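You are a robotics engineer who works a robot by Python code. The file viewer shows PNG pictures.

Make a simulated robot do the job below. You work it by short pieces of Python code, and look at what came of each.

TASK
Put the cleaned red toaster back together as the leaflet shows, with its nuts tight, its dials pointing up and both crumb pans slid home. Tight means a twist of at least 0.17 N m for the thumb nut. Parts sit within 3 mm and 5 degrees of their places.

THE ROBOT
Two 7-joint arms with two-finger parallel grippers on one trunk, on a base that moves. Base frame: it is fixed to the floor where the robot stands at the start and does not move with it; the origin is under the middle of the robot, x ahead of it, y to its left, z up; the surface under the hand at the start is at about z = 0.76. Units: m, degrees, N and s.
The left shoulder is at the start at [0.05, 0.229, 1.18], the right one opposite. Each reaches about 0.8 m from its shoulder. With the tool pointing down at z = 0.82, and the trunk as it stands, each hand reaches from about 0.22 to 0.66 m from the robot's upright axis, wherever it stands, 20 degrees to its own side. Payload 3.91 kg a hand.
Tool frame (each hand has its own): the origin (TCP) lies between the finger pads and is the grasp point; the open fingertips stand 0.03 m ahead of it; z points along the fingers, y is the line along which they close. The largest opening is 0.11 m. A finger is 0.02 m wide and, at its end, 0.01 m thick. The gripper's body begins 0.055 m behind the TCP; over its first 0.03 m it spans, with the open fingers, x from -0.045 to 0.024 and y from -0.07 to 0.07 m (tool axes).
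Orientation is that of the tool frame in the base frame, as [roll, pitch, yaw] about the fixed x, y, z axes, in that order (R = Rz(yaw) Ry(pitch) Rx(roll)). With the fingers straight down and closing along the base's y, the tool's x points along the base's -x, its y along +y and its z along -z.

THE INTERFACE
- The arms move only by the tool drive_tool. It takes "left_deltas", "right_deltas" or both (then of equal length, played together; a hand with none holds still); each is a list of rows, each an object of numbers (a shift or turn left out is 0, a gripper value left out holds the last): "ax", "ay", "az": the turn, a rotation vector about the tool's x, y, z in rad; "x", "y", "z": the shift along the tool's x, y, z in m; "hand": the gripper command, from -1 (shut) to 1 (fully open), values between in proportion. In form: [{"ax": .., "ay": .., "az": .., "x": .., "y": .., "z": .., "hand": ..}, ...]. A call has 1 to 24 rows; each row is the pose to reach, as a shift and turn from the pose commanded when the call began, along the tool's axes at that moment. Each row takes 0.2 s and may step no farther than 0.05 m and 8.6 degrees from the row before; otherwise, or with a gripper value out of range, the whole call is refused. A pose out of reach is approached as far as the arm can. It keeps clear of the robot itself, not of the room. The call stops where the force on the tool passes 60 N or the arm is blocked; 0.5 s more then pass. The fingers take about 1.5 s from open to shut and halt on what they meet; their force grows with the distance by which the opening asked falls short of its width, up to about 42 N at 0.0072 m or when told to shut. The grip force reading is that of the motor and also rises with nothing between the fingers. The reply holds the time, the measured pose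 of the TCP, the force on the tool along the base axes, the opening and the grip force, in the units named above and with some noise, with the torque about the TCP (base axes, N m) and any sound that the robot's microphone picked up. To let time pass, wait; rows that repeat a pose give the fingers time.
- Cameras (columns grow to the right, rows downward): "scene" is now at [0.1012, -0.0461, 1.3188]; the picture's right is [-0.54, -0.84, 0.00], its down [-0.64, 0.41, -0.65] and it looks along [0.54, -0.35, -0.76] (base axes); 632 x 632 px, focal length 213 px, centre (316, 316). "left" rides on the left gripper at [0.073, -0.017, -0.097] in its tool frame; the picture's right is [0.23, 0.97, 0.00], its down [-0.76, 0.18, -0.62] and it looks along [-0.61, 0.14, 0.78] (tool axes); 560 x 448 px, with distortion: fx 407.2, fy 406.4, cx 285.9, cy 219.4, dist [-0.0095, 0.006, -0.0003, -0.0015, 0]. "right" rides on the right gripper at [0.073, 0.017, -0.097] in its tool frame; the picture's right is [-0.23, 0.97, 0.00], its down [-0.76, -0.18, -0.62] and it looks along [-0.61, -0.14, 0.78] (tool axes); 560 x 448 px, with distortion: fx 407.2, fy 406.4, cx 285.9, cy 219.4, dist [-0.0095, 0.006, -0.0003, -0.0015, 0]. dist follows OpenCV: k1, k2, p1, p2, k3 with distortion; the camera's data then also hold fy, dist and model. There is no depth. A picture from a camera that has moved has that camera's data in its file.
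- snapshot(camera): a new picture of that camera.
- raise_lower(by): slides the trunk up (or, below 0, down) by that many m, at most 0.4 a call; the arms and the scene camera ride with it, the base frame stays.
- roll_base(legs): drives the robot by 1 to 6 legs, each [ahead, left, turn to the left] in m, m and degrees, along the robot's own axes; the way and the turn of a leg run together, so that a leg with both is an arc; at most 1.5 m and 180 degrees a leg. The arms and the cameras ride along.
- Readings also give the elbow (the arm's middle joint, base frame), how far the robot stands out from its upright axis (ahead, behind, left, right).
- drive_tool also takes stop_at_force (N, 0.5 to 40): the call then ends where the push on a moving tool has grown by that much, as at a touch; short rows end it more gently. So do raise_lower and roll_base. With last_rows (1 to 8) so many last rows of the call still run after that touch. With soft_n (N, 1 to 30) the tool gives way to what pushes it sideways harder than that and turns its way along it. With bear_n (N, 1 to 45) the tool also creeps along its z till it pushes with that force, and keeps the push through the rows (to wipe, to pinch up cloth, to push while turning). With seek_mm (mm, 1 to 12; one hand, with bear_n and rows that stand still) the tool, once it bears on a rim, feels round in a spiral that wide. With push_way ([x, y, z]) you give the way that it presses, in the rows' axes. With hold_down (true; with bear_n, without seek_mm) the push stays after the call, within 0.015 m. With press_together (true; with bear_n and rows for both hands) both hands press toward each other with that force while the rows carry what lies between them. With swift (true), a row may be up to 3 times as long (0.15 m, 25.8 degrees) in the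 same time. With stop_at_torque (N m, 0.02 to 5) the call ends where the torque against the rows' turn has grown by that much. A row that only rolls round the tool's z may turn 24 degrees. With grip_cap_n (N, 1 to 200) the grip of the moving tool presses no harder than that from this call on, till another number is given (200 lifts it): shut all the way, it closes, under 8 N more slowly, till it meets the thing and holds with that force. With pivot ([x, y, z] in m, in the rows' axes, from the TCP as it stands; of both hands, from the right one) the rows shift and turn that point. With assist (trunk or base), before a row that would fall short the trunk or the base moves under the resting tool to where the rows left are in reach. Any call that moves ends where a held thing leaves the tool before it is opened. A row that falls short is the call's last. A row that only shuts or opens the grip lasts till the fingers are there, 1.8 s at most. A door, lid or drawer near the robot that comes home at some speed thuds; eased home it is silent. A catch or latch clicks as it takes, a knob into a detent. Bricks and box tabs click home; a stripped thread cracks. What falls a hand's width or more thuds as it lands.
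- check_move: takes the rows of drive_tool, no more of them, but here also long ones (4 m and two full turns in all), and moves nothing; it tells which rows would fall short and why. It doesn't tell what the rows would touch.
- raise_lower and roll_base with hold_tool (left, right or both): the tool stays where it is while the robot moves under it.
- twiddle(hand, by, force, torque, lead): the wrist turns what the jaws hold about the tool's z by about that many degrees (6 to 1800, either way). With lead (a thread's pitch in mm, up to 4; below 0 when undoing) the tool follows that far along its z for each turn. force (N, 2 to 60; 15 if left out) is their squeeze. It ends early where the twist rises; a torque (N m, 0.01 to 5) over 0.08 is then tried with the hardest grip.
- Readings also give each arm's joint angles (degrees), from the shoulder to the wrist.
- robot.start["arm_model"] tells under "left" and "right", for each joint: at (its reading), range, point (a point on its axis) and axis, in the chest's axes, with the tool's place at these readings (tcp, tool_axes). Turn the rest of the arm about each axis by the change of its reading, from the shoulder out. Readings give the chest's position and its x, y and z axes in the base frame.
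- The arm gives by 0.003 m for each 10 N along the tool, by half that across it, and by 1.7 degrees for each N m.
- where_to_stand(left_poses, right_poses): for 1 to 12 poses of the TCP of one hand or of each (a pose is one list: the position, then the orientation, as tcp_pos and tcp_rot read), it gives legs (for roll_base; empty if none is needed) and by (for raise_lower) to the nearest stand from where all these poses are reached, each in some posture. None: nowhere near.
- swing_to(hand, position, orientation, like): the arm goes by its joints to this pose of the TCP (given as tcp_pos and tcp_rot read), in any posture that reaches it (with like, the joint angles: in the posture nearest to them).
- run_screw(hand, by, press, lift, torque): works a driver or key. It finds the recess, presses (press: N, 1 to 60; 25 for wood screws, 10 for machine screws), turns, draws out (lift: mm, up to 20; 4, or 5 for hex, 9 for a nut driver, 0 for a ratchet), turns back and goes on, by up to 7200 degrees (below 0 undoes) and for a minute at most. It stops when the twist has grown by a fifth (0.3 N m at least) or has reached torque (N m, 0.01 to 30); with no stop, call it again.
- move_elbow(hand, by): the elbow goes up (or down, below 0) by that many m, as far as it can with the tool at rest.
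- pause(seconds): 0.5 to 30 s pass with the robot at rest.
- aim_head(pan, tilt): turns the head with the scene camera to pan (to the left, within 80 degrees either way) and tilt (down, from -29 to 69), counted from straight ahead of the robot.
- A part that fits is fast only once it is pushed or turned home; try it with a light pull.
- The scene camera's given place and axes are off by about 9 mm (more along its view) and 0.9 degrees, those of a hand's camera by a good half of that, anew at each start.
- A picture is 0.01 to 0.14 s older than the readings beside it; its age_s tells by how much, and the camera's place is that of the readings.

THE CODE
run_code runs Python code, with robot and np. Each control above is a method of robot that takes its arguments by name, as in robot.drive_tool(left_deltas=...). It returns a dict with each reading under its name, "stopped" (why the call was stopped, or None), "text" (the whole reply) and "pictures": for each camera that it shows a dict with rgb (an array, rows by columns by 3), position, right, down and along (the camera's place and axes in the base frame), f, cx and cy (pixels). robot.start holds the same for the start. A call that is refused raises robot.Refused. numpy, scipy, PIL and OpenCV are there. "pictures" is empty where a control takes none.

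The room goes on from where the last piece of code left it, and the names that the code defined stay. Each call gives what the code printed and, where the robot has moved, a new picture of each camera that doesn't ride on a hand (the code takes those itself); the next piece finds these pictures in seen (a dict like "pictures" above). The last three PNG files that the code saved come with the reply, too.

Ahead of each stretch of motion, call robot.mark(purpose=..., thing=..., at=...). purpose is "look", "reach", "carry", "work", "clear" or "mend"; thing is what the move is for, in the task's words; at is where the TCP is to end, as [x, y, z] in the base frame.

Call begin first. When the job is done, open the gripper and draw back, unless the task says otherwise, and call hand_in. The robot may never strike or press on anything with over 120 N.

Request:
begin()

```text
The code runs in /workdir/runs/start0.
clock: 0.0
left_tcp_pos: [0.4142, -0.0453, 1.0741]
left_tcp_rot: [180.0, 0.0, -179.9]
left_force: [0.1, -0.3, 0.2]
left_moment: [-0.01, 0.01, -0.03]
left_grip_width: 0.11
left_finger_force: 0.1
left_joint angles: [99.9, 7.3, -86.3, 89.0, -80.2, 95.1, -97.6]
left_elbow: [0.3548, 0.2512, 1.2345]
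right_tcp_pos: [0.2796, -0.3648, 1.1284]
right_tcp_rot: [-180.0, 0.0, -179.9]
right_force: [-0.2, 0.8, 0.0]
right_moment: [-0.04, 0.0, 0.02]
right_grip_width: 0.11
right_finger_force: 0.2
right_joint angles: [58.4, 87.9, -26.5, 128.5, -69.7, 115.2, -135.5]
right_elbow: [0.0772, -0.5411, 1.1856]
trunk travel left (down, up): [-0.4, 0.103]
robot x, y, heading: [0.0017, -0.0001, 0.2]
stands out: [0.459, 0.295, 0.301, 0.602]
chest position: [-0.0002, -0.0003, 1.1806]
chest axes: [[1.0, 0.0, 0.0], [0.0, 1.0, 0.0], [0.0, 0.0, 1.0]]
head pan, tilt: [-32.7, 49.8]
at 0 s; pictures: scene
```

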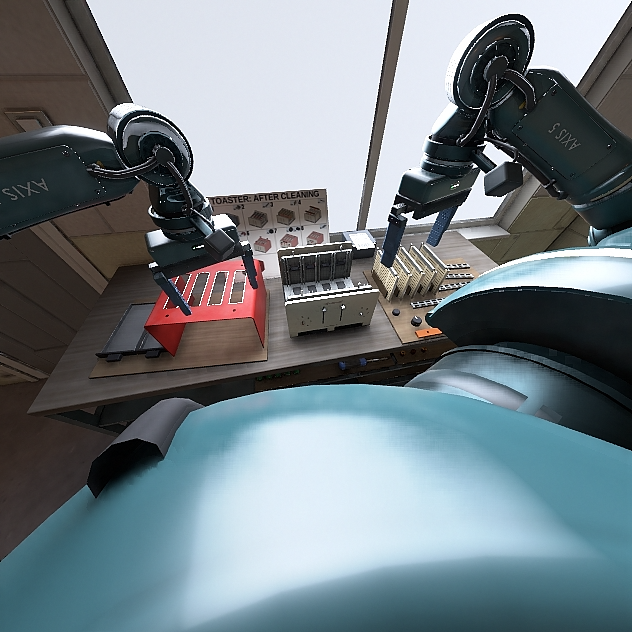

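```python
from PIL import Image
import cv2, json
print(robot.start.keys())
print(json.dumps(robot.start['arm_model'],default=str))
def save(p,name,scale=1,crop=None):
    im=Image.fromarray(p['rgb'] if isinstance(p,dict) else p)
    if crop: im=im.crop(crop)
    if scale!=1: im=im.resize((int(im.width*scale),int(im.height*scale)),Image.LANCZOS)
    im.save(name)
r=robot.snapshot(camera='scene'); print(r.keys()); s=r['pictures']['scene']; print({k:v for k,v in s.items() if k!='rgb'})
save(s,'a.png',3.2,(80,160,500,400))
l=robot.snapshot(camera='left')['pictures']['left']; save(l,'l.png',2)
rr=robot.snapshot(camera='right')['pictures']['right']; save(rr,'r.png',2)
print({k:v for k,v in l.items() if k!='rgb'})
```

```text
dict_keys(['stopped', 'text', 'clock', 'left_tcp_pos', 'left_tcp_rot', 'left_force', 'left_moment', 'left_grip_width', 'left_finger_force', 'left_joint angles', 'left_elbow', 'right_tcp_pos', 'right_tcp_rot', 'right_force', 'right_moment', 'right_grip_width', 'right_finger_force', 'right_joint angles', 'right_elbow', 'trunk travel left (down, up)', 'robot x, y, heading', 'stands out', 'chest position', 'chest axes', 'head pan, tilt', 'pictures', 'arm_model'])
{"left": {"at": [99.88, 7.34, -86.3, 89.01, -80.24, 95.06, -97.59], "range": [[-66.0, 170.0], [-23.0, 147.0], [-147.0, 147.0], [2.0, 144.0], [-164.0, 164.0], [-115.0, 115.0], [-172.0, 172.0]], "point": [[0.05, 0.1646, 0.0], [0.05, 0.229, 0.0], [0.1409, 0.2409, 0.0158], [0.3552, 0.2488, 0.0545], [0.3873, 0.1569, 0.0663], [0.4141, -0.0445, 0.0844], [0.4141, -0.0445, 0.0294]], "axis": [[0.0, -1.0, 0.0], [-0.1717, 0.0, 0.9852], [-0.9771, -0.1278, -0.1703], [0.1794, -0.064, -0.9817], [-0.1314, 0.9874, -0.0884], [0.9913, 0.1319, -0.0001], [0.0001, 0.0001, 1.0]], "slides": [false, false, false, false, false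, false, false], "tcp": [0.4141, -0.0445, -0.1056], "tool_axes": [[-1.0, 0.0001, 0.0001], [0.0001, 1.0, -0.0001], [-0.0001, -0.0001, -1.0]]}, "right": {"at": [58.43, 87.93, -26.53, 128.49, -69.68, 115.16, -135.48], "range": [[-66.0, 170.0], [-23.0, 147.0], [-147.0, 147.0], [2.0, 144.0], [-164.0, 164.0], [-115.0, 115.0], [-172.0, 172.0]], "point": [[0.05, -0.1646, 0.0], [0.05, -0.229, 0.0], [0.0529, -0.3219, -0.0018], [0.0765, -0.5385, 0.0047], [0.1495, -0.493, 0.0519], [0.2811, -0.3635, 0.1386], [0.2811, -0.3635, 0.0836]], "axis": [[0.0, -1.0, 0.0], [-0.5235, 0.0, -0.852], [0.0307, -0.9993, -0.0189], [-0.5279, -0.0323, 0.8487], [0.6452, 0.6346, 0.4255], [-0.7013, 0.7129, 0.0], [0.0002, 0.0002, -1.0]], "slides": [false, false, false, false, false, false, false], "tcp": [0.2811, -0.3635, -0.0514], "tool_axes": [[-1.0, -0.0001, -0.0002], [-0.0001, 1.0, 0.0002], [0.0002, 0.0002, -1.0]]}}
dict_keys(['stopped', 'text', 'taken', 'pictures'])
{'position': array([ 0.1012, -0.0461,  1.3188]), 'right': array([-0.5401, -0.8416,  0.    ]), 'down': array([-0.6429,  0.4126, -0.6453]), 'along': array([ 0.5431, -0.3485, -0.7639]), 'f': 213.2, 'cx': 316.0, 'cy': 316.0, 'age_s': 0.041}
{'position': array([ 0.3409, -0.0623,  1.1712]), 'right': array([-0.2277,  0.9738, -0.    ]), 'down': array([0.7608, 0.1779, 0.6241]), 'along': array([ 0.6076,  0.1421, -0.7814]), 'f': 407.2, 'cx': 285.9, 'cy': 219.4, 'fy': 406.4, 'dist': array([-0.0095,  0.006 , -0.0003, -0.0015,  0.    ]), 'model': 'radial', 'age_s': 0.034}
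at 0 s; pictures: a.png, l.png, r.png
```

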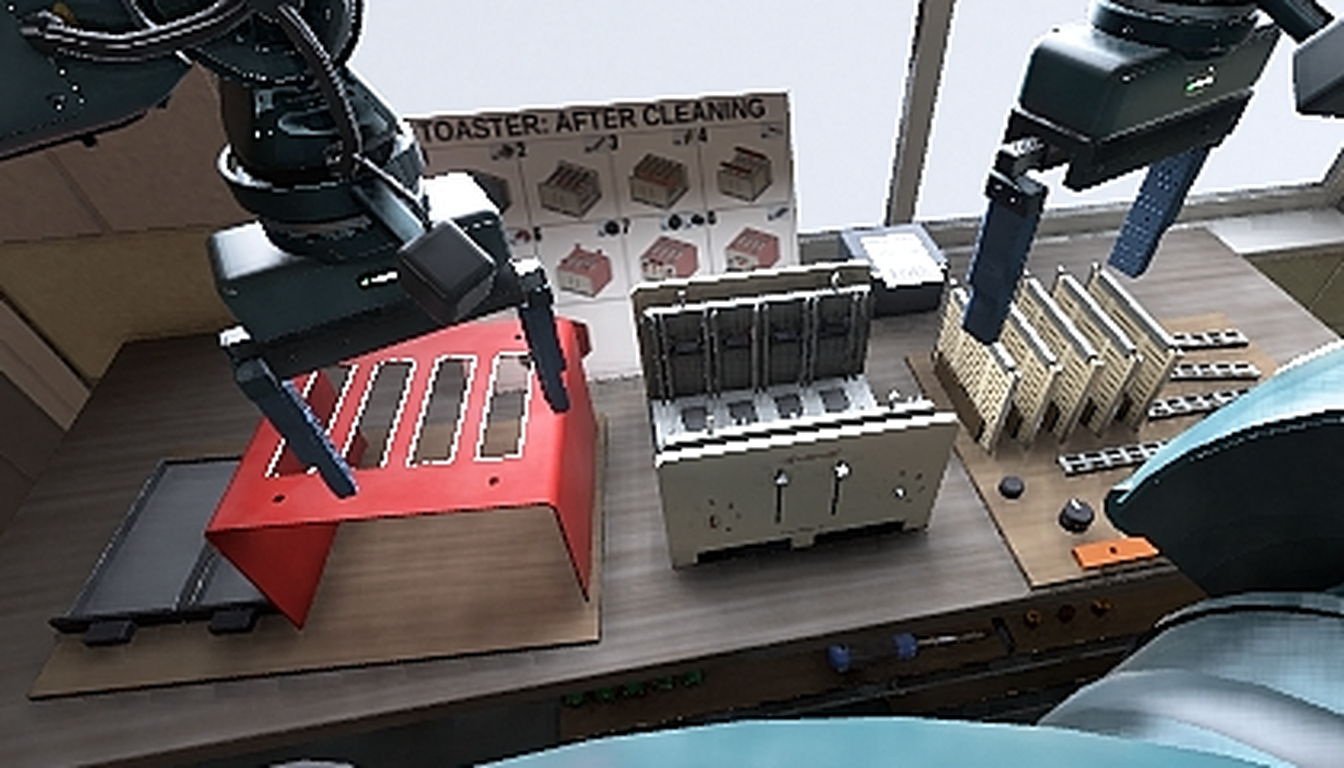

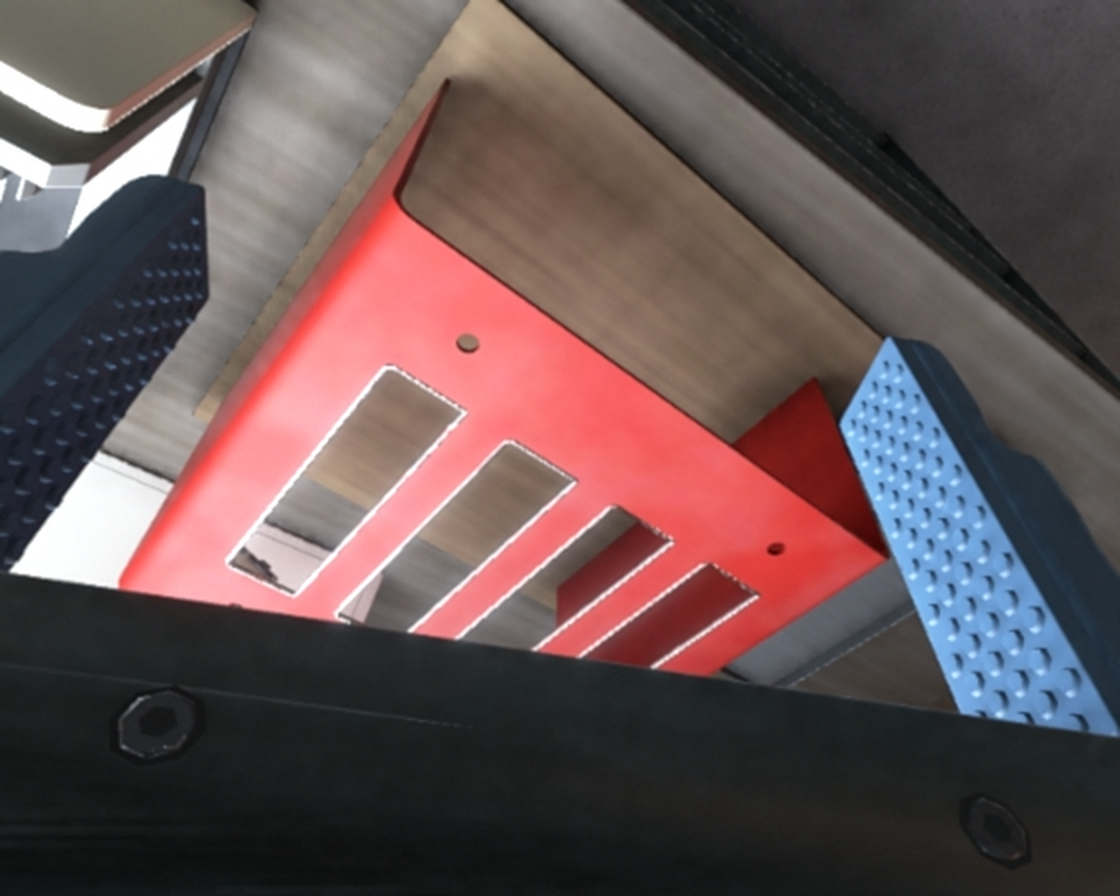

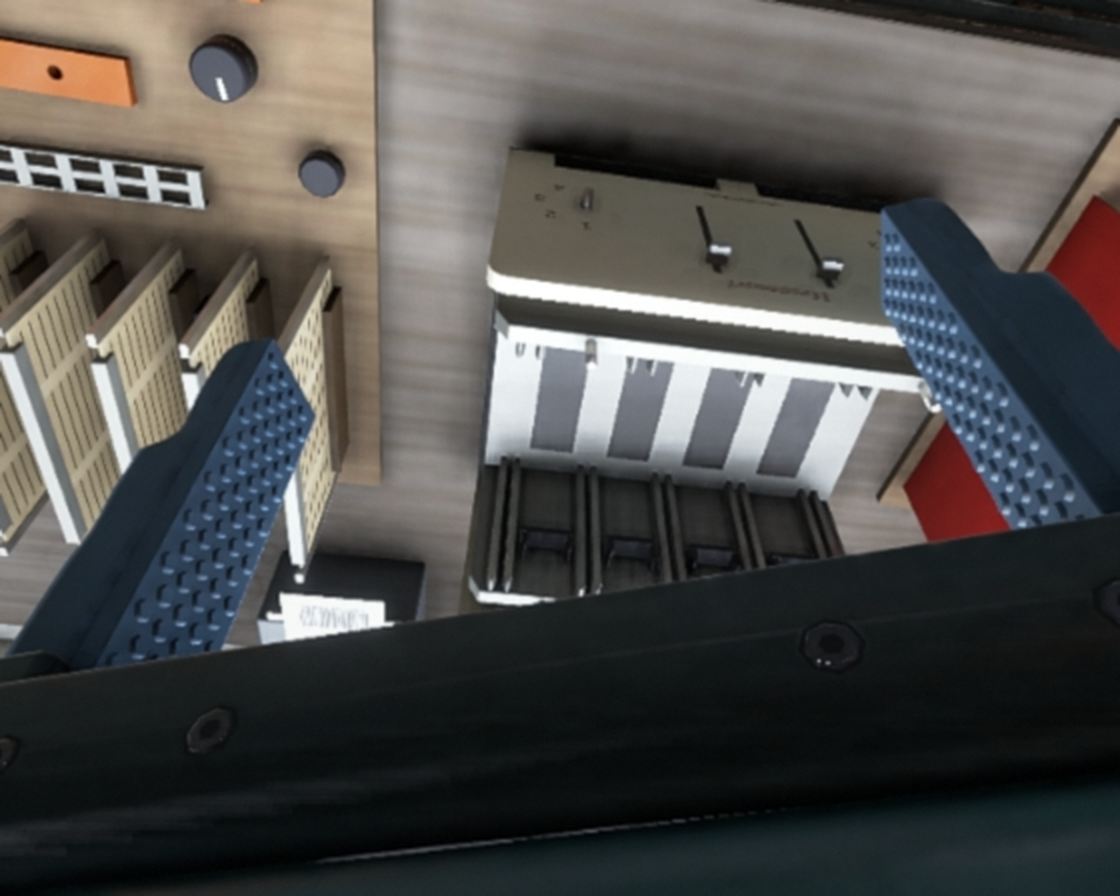

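```python
from scipy.spatial.transform import Rotation as Rot
def ray(p,u,v):
    if 'dist' in p:
        K=np.array([[p['f'],0,p['cx']],[0,p['fy'],p['cy']],[0,0,1]])
        x,y=cv2.undistortPoints(np.array([[[u,v]]],float),K,np.array(p['dist'],float))[0,0]
    else:
        x=(u-p['cx'])/p['f']; y=(v-p['cy'])/p['f']
    d=np.array(p['along'])+x*np.array(p['right'])+y*np.array(p['down'])
    return d/np.linalg.norm(d)
def onz(p,u,v,z):
    d=ray(p,u,v); o=np.array(p['position']); return o+d*(z-o[2])/d[2]
def proj(p,P):
    P=np.atleast_2d(P)-np.array(p['position'])
    c=np.stack([P@p['right'],P@p['down'],P@p['along']],1)
    if 'dist' in p:
        K=np.array([[p['f'],0,p['cx']],[0,p['fy'],p['cy']],[0,0,1]])
        return cv2.projectPoints(c,np.zeros(3),np.zeros(3),K,np.array(p['dist'],float))[0][:,0]
    return np.stack([p['cx']+p['f']*c[:,0]/c[:,2],p['cy']+p['f']*c[:,1]/c[:,2]],1)
def tri(obs):
    A=np.zeros((3,3));b=np.zeros(3)
    for p,u,v in obs:
        d=ray(p,u,v);M=np.eye(3)-np.outer(d,d);A+=M;b+=M@np.array(p['position'])
    X=np.linalg.solve(A,b)
    return X,[np.round(proj(p,X)[0]-[u,v],1) for p,u,v in obs]
np.set_printoptions(precision=4,suppress=True,linewidth=150)
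def S(u,v): return (80+u/3.2,160+v/3.2)
for n,uv in dict(matL1=(28,697),matL2=(600,638),toasterFL=(675,568),toasterFR=(925,532),matR=(1031,588),matRb=(907,357),edge1=(0,768),edge2=(1200,570),knob=(1010,489),dial=(1076,520),leafletbot=(600,377),backL=(125,343),backR=(1210,228)).items():
    print(n,onz(s,*S(*uv),0.76))
print(onz(rr,510/2,150/2,.76),onz(rr,380/2,484/2,.76),onz(rr,375/2,0,.76), onz(rr,322/2,175/2,.76))
print(tri([(s,*S(907,357)),(rr,380/2,484/2)]))
print(tri([(s,*S(1010,486)),(rr,322/2,175/2)]))
print(tri([(s,*S(600,638)),(l,490/2,-8/2)]))
print(tri([(s,*S(493,481)),(l,468/2,343/2)]))
print(tri([(s,*S(279,498)),(l,776/2,549/2)]))
save(s,'a.png',8,(200,180,340,290))
save(s,'b.png',6,(270,230,480,400))
```

```text
matL1 [0.6491 0.3465 0.76  ]
matL2 [ 0.4353 -0.0917  0.76  ]
toasterFL [ 0.4664 -0.1863  0.76  ]
toasterFR [ 0.3668 -0.4244  0.76  ]
matR [ 0.2601 -0.4646  0.76  ]
matRb [ 0.5957 -0.5981  0.76  ]
edge1 [0.5884 0.3632 0.76  ]
edge2 [ 0.1848 -0.6207  0.76  ]
knob [ 0.3612 -0.5417  0.76  ]
dial [ 0.2934 -0.5679  0.76  ]
leafletbot [ 0.7745 -0.2452  0.76  ]
backL [1.1797 0.2572 0.76  ]
backR [ 0.5843 -1.2284  0.76  ]
[ 0.3563 -0.4166  0.76  ] [ 0.5805 -0.5842  0.76  ] [ 0.2663 -0.463   0.76  ] [ 0.3454 -0.5275  0.76  ]
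(array([ 0.5685, -0.5731,  0.7832]), [array([0.7, 1.1]), array([1.1, 3.3])])
(array([ 0.3394, -0.5102,  0.8002]), [array([1.6, 1. ]), array([3.6, 4.9])])
(array([ 0.4098, -0.084 ,  0.8031]), [array([-1.5,  0.7]), array([-5.1, -1.8])])
(array([ 0.4853, -0.0636,  0.9454]), [array([-0.2,  0.1]), array([-0.8, -0.3])])
(array([0.5525, 0.0707, 0.9454]), [array([-0.1, -0.1]), array([-0.1, -0.3])])
at 0 s; pictures: a.png, b.png
```

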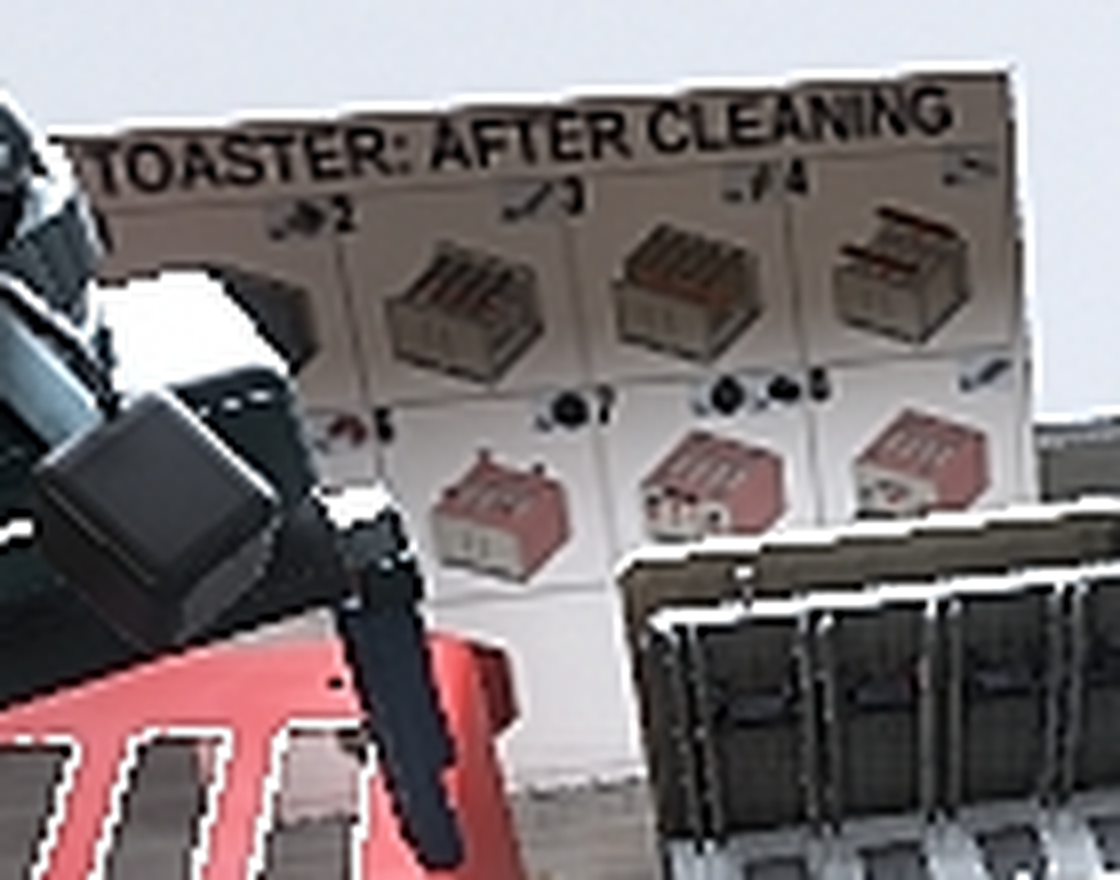

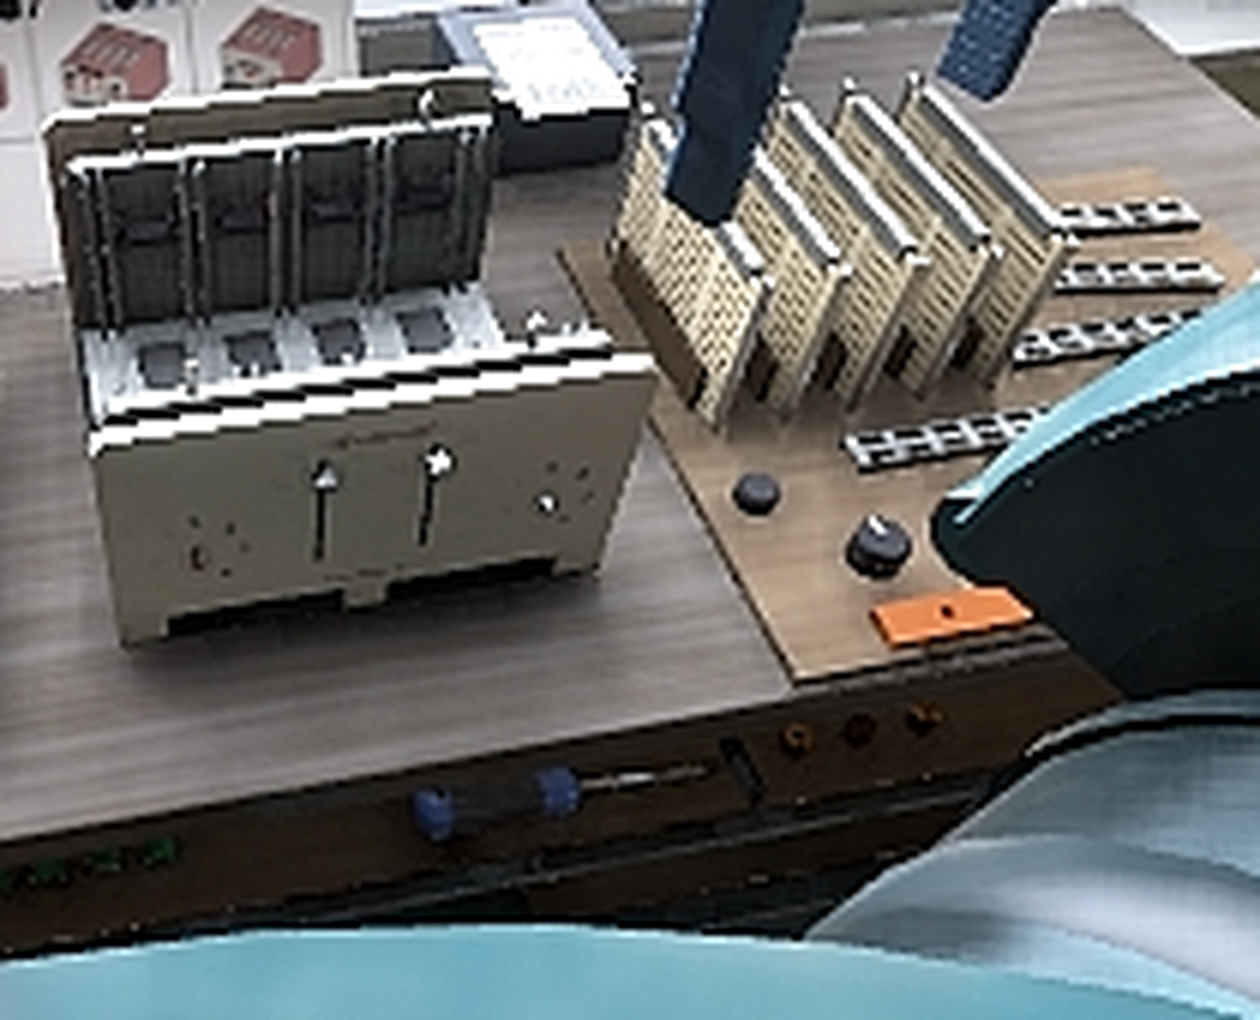

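```python
from scipy.spatial.transform import Slerp
TH=np.radians(-22.3)
RB=Rot.from_euler('z',TH).as_matrix()
def W(b): return RB@np.array(b,float)     # bench -> base
def B(w): return RB.T@np.array(w,float)
def Rm(rpy): return Rot.from_euler('xyz',rpy,degrees=True).as_matrix()
def rpy(R): return Rot.from_matrix(R).as_euler('xyz',degrees=True)
R0=np.diag([-1.,1,-1])
def Rz(a): return Rot.from_euler('z',a,degrees=True).as_matrix()
def Ry(a): return Rot.from_euler('y',a,degrees=True).as_matrix()
def Rx(a): return Rot.from_euler('x',a,degrees=True).as_matrix()
def ori(yaw=0,tilt=0,roll=0):
    # bench-frame orientation: tool down, turned by yaw about vertical; tilt>0 points fingers toward the tool's -x side
    return RB@Rz(yaw)@Ry(-tilt)@Rx(roll)@R0
ST={'last':robot.start}
def pose(h,r=None):
    r=r or ST['last']; return np.array(r[h+'_tcp_pos'],float),Rm(r[h+'_tcp_rot'])
def path(p0,Rr0,wps,step=0.04,astep=7.0,ease=True,n=None):
    # wps: list of (pos,R[,hand]); returns poses along the polyline, eased at both ends
    P=[p0]+[np.array(w[0],float) for w in wps]; Rs=[Rr0]+[w[1] for w in wps]
    L=[max(np.linalg.norm(P[i+1]-P[i])/step,np.degrees(Rot.from_matrix(Rs[i].T@Rs[i+1]).magnitude())/astep,1e-6) for i in range(len(wps))]
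    cum=np.r_[0,np.cumsum(L)]; tot=cum[-1]
    if n is None: n=max(1,int(np.ceil(tot))+(1 if ease and tot>1.5 else 0))
    w=np.ones(n)
    if ease and n>2: w[0]=0.55;w[-1]=0.45
    ss=np.cumsum(w)/w.sum()*tot
    sl=Slerp(cum,Rot.from_matrix(np.array(Rs)))
    out=[]
    for s_ in ss:
        s_=min(s_,tot)
        out.append((np.array([np.interp(s_,cum,[p[k] for p in P]) for k in range(3)]),sl(s_).as_matrix()))
    return out
def rows_of(p0,Rr0,poses,hand=None):
    rows=[]
    for i,(p,R) in enumerate(poses):
        d=Rr0.T@(p-p0); a=Rot.from_matrix(Rr0.T@R).as_rotvec()
        row=dict(x=float(d[0]),y=float(d[1]),z=float(d[2]),ax=float(a[0]),ay=float(a[1]),az=float(a[2]))
        if hand is not None: row['hand']=float(hand)
        rows.append(row)
    return rows
def G(w): return float(np.clip(w/0.055-1,-1,1))
def show(r,hs=('left','right')):
    if r.get('stopped'): print('STOPPED:',r['stopped'])
    for h in hs:
        p,R=pose(h,r)
        print(h,'B',B(p),'rot',np.round(rpy(RB.T@R@R0.T),1),'F',np.round(B(r[h+'_force']),1),'M',np.round(B(r[h+'_moment']),2),'w',r[h+'_grip_width'],'gf',r[h+'_finger_force'],'q',r[h+'_joint angles'])
    for ln in r['text'].split('\n'):
        if not any(ln.startswith(k) for k in ('left_','right_','clock','trunk travel','robot x','stands out','chest','head pan')): print('  >',ln)
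PICS={}
def snap(cam,name=None,scale=2,rot=True,fn=None):
    p=robot.snapshot(camera=cam)['pictures'][cam]
    if name: PICS[name]=p
    if fn:
        im=p['rgb']
        save(im,fn,scale)
    return p
for i in range(5):
    p=snap('right'); print(p['position'],p['along'])
for n,P in dict(shellhole1=[0.4853,-0.0636,0.9454],shellhole2=[0.5525,0.0707,0.9454],FL=[0.4664,-0.1863,0.76],FR=[0.3563,-0.4166,0.76],leaf=[0.7745,-0.2452,0.76],matR=[0.2601,-0.4646,0.76],matRb=[0.5957,-0.5981,0.76],backR=[0.5843,-1.2284,.76]).items(): print(n,B(P))
for uv in [(790,92),(425,117),(797,235)]:
    d=B(ray(s,*S(*uv)));o=B(s['position']); print([o+d*(X-o[0])/d[0] for X in (0.81,0.87)])
```

```text
[ 0.2076 -0.3457  1.2278] [ 0.607  -0.1419 -0.7819]
[ 0.2076 -0.3457  1.2278] [ 0.607  -0.1419 -0.7819]
[ 0.2076 -0.3457  1.2278] [ 0.607  -0.1419 -0.7819]
[ 0.2076 -0.3457  1.2278] [ 0.607  -0.1419 -0.7819]
[ 0.2076 -0.3457  1.2278] [ 0.607  -0.1419 -0.7819]
shellhole1 [0.4731 0.1253 0.9454]
shellhole2 [0.4844 0.2751 0.9454]
FL [0.5022 0.0046 0.76  ]
FR [ 0.4877 -0.2502  0.76  ]
leaf [0.8096 0.067  0.76  ]
matR [ 0.4169 -0.3312  0.76  ]
matRb [ 0.7781 -0.3273  0.76  ]
backR [ 1.0067 -0.9148  0.76  ]
[array([ 0.81  , -0.1661,  1.0723]), array([ 0.87  , -0.18  ,  1.0512])]
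[array([0.81  , 0.1685, 1.0727]), array([0.87  , 0.1833, 1.0516])]
[array([ 0.81  , -0.18  ,  0.9261]), array([ 0.87  , -0.1951,  0.8923])]
at 0 s; pictures: none, as the robot has not moved
```

```python
robot.mark(purpose='reach',thing='red toaster and its parts',at=list(W([0.32,-0.515,1.128])))
r=robot.roll_base(legs=[[0.010,-0.156,-22.5]]); ST['last']=r; show(r); print(r['text'])
robot.mark(purpose='look',thing='leaflet and parts',at=list(W([0.32,-0.515,1.128])))
r=robot.aim_head(pan=-10,tilt=42); ST['last']=r
snap('left','l1',fn='l.png'); snap('right','r1',fn='r.png'); p=snap('scene','s1'); save(p,'a.png',2.2,(0,130,632,480))
```

```text
left B [ 0.452  -0.1912  1.0737] rot [-0.1 -0.1 -0.2] F [ 1.  -0.4 -0.2] M [-0.02  0.01  0.03] w 0.11 gf 0.0 q [99.9, 7.3, -86.3, 89.0, -80.2, 95.1, -97.6]
right B [ 0.3196 -0.5099  1.1282] rot [-0.   0.1 -0. ] F [-0.6  0.1 -0.5] M [-0.03 -0.01 -0.01] w 0.11 gf 0.0 q [58.4, 88.0, -26.5, 128.5, -69.7, 115.1, -135.5]
clock: 2.1
left_tcp_pos: [0.3456, -0.3484, 1.0737]
left_tcp_rot: [-179.9, 0.1, 157.5]
left_force: [0.8, -0.8, -0.2]
left_moment: [-0.01, 0.02, 0.03]
left_grip_width: 0.11
left_finger_force: 0.0
left_joint angles: [99.9, 7.3, -86.3, 89.0, -80.2, 95.1, -97.6]
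left_elbow: [0.403, -0.0572, 1.234]
right_tcp_pos: [0.1022, -0.593, 1.1282]
right_tcp_rot: [-180.0, -0.1, 157.7]
right_force: [-0.5, 0.3, -0.5]
right_moment: [-0.03, 0.0, -0.01]
right_grip_width: 0.11
right_finger_force: 0.0
right_joint angles: [58.4, 88.0, -26.5, 128.5, -69.7, 115.1, -135.5]
right_elbow: [-0.1543, -0.6771, 1.1836]
trunk travel left (down, up): [-0.4, 0.103]
robot x, y, heading: [-0.0211, -0.1512, -22.3]
stands out: [0.459, 0.295, 0.302, 0.602]
chest position: [-0.0196, -0.1497, 1.1804]
chest axes: [[0.9249, -0.3802, 0.0001], [0.3802, 0.9249, -0.0003], [0.0, 0.0003, 1.0]]
head pan, tilt: [-32.7, 49.8]
at 3 s; pictures: scene, l.png, r.png, a.png
```

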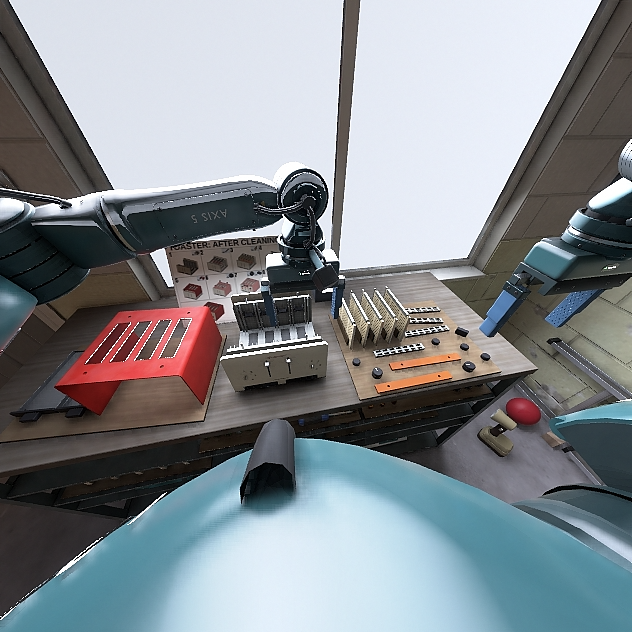

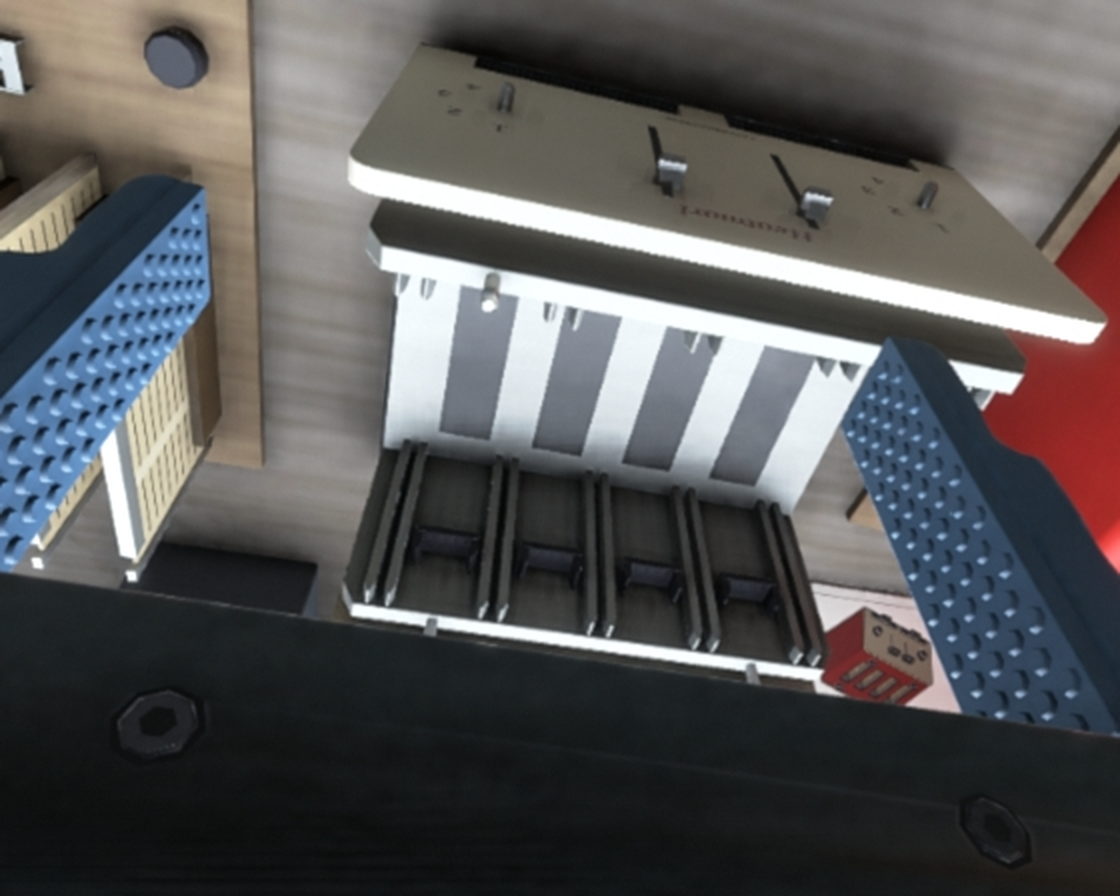

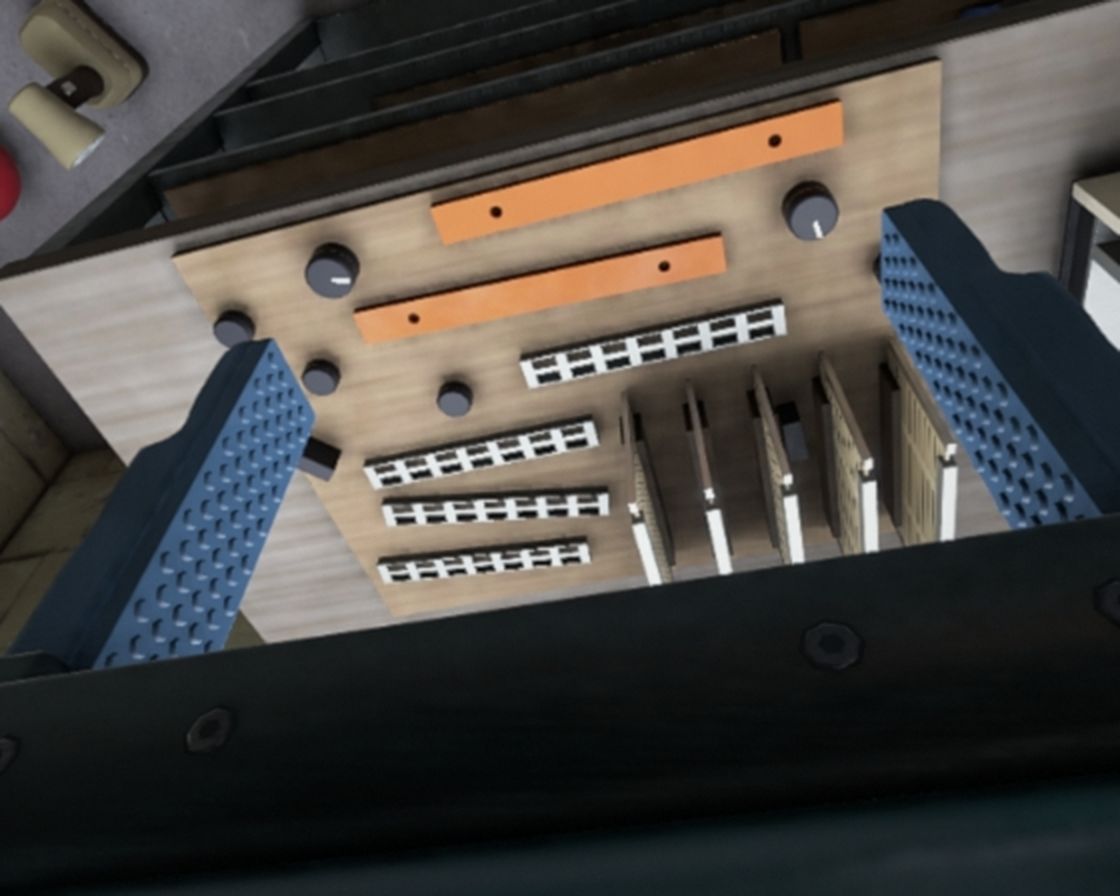

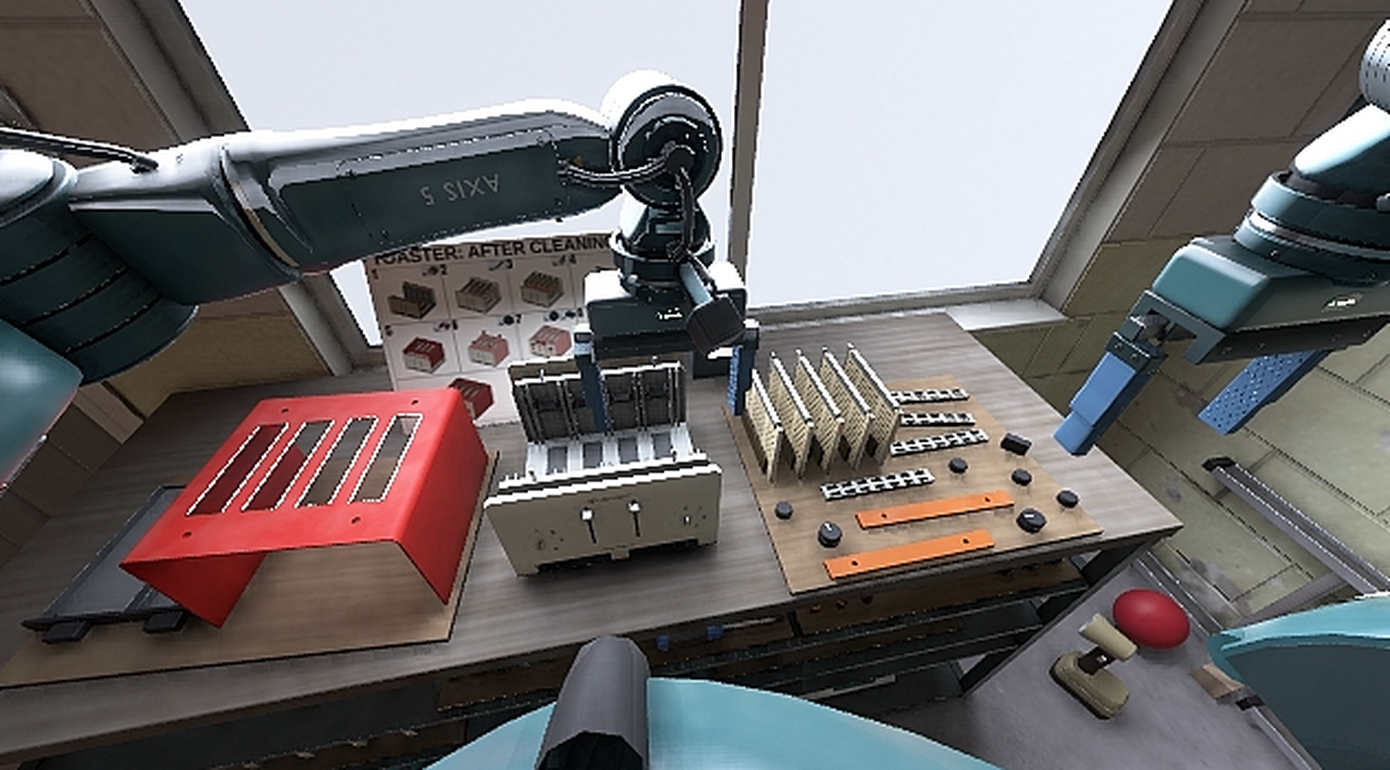

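```python
CMD={}
def go(h,wps,hand=None,step=0.04,astep=7.0,quiet=False,frm=None,n=None,ease=True,extra=0,**kw):
    p0,R0_=frm if frm is not None else pose(h)
    poses=path(p0,R0_,[(W(w[0]),w[1]) for w in wps],step,astep,ease,n)
    poses+= [poses[-1]]*extra
    assert len(poses)<=24,len(poses)
    r=robot.drive_tool(**{h+'_deltas':rows_of(p0,R0_,poses,hand)},**kw)
    ST['last']=r
    if not quiet: show(r,(h,))
    return r
def chk(h,wps):
    p0,R0_=pose(h)
    r=robot.check_move(**{h+'_deltas':rows_of(p0,R0_,[(W(w[0]),w[1]) for w in wps])})
    print(r['text'])
    return r
wp=[([0.65,0.02,1.09],ori(-8,40))]
chk('left',wp)
robot.mark(purpose='look',thing='leaflet',at=list(W(wp[-1][0])))
r=go('left',wp)
p=snap('left','l2'); save(p['rgb'][::-1,::-1],'l.png',2.6)
p=snap('scene','s2'); save(p,'a.png',4,(200,250,520,420))
```

```text
every row is in reach
left B [0.6475 0.0215 1.092 ] rot [  0.1 -39.9  -8.1] F [0.6 0.1 0.4] M [ 0.02 -0.01  0.02] w 0.11 gf 0.0 q [97.8, 40.6, -90.5, 94.3, -113.8, 67.2, -128.9]
  > left joints allow a turn about the tool's z of: [40.0, -340.0]
at 6 s; pictures: scene, l.png, a.png
```

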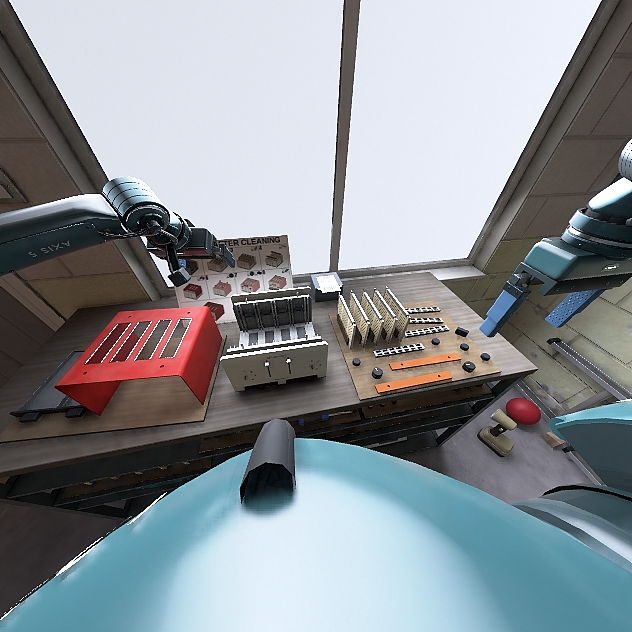

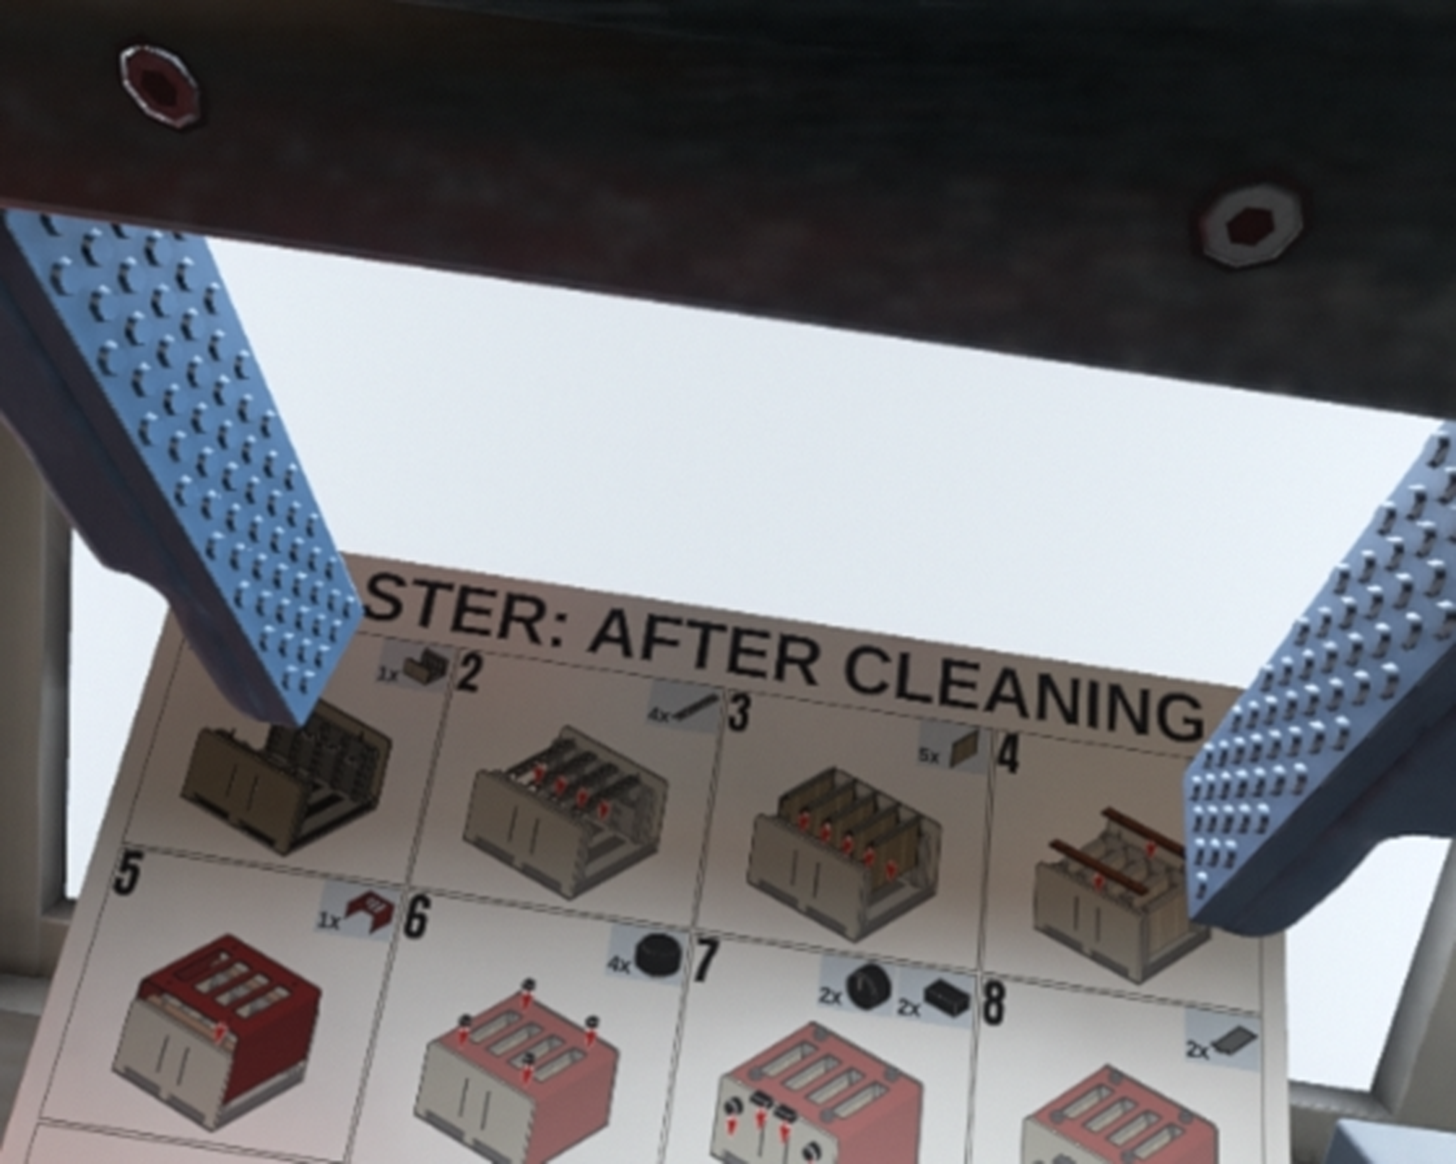

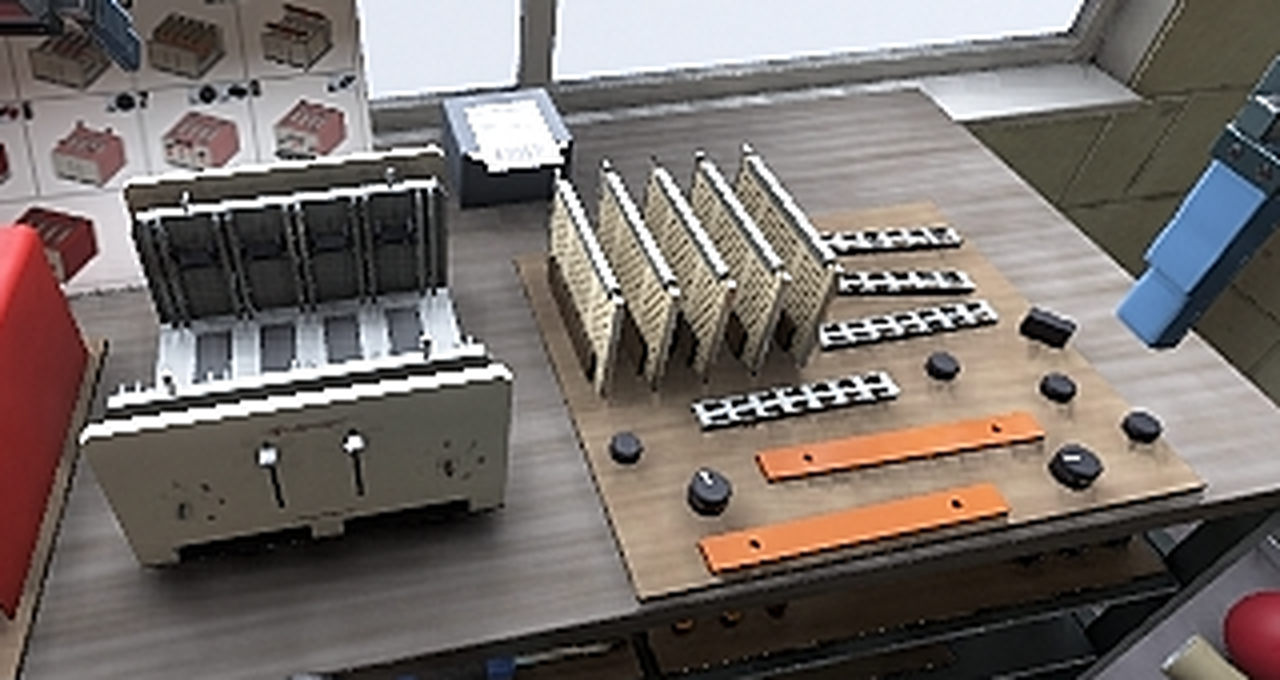

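```python
def avg(cam,name=None,n=6):
    ps=[snap(cam) for i in range(n)]
    p=dict(ps[-1]); p['rgb']=np.mean([q['rgb'].astype(float) for q in ps],0).round().astype(np.uint8)
    if name: PICS[name]=p
    return p
p=avg('left','l2')
im=p['rgb'][::-1,::-1]
def gam(im,g=0.6): return (255*(im/255.)**g).astype(np.uint8)
save(gam(im),'a.png',6.5,(165,245,385,375))
save(gam(im),'b.png',6.5,(270,265,500,448))
save(gam(im,0.8),'c.png',6.5,(30,320,270,448))
```

```text
at 6 s; pictures: a.png, b.png, c.png
```

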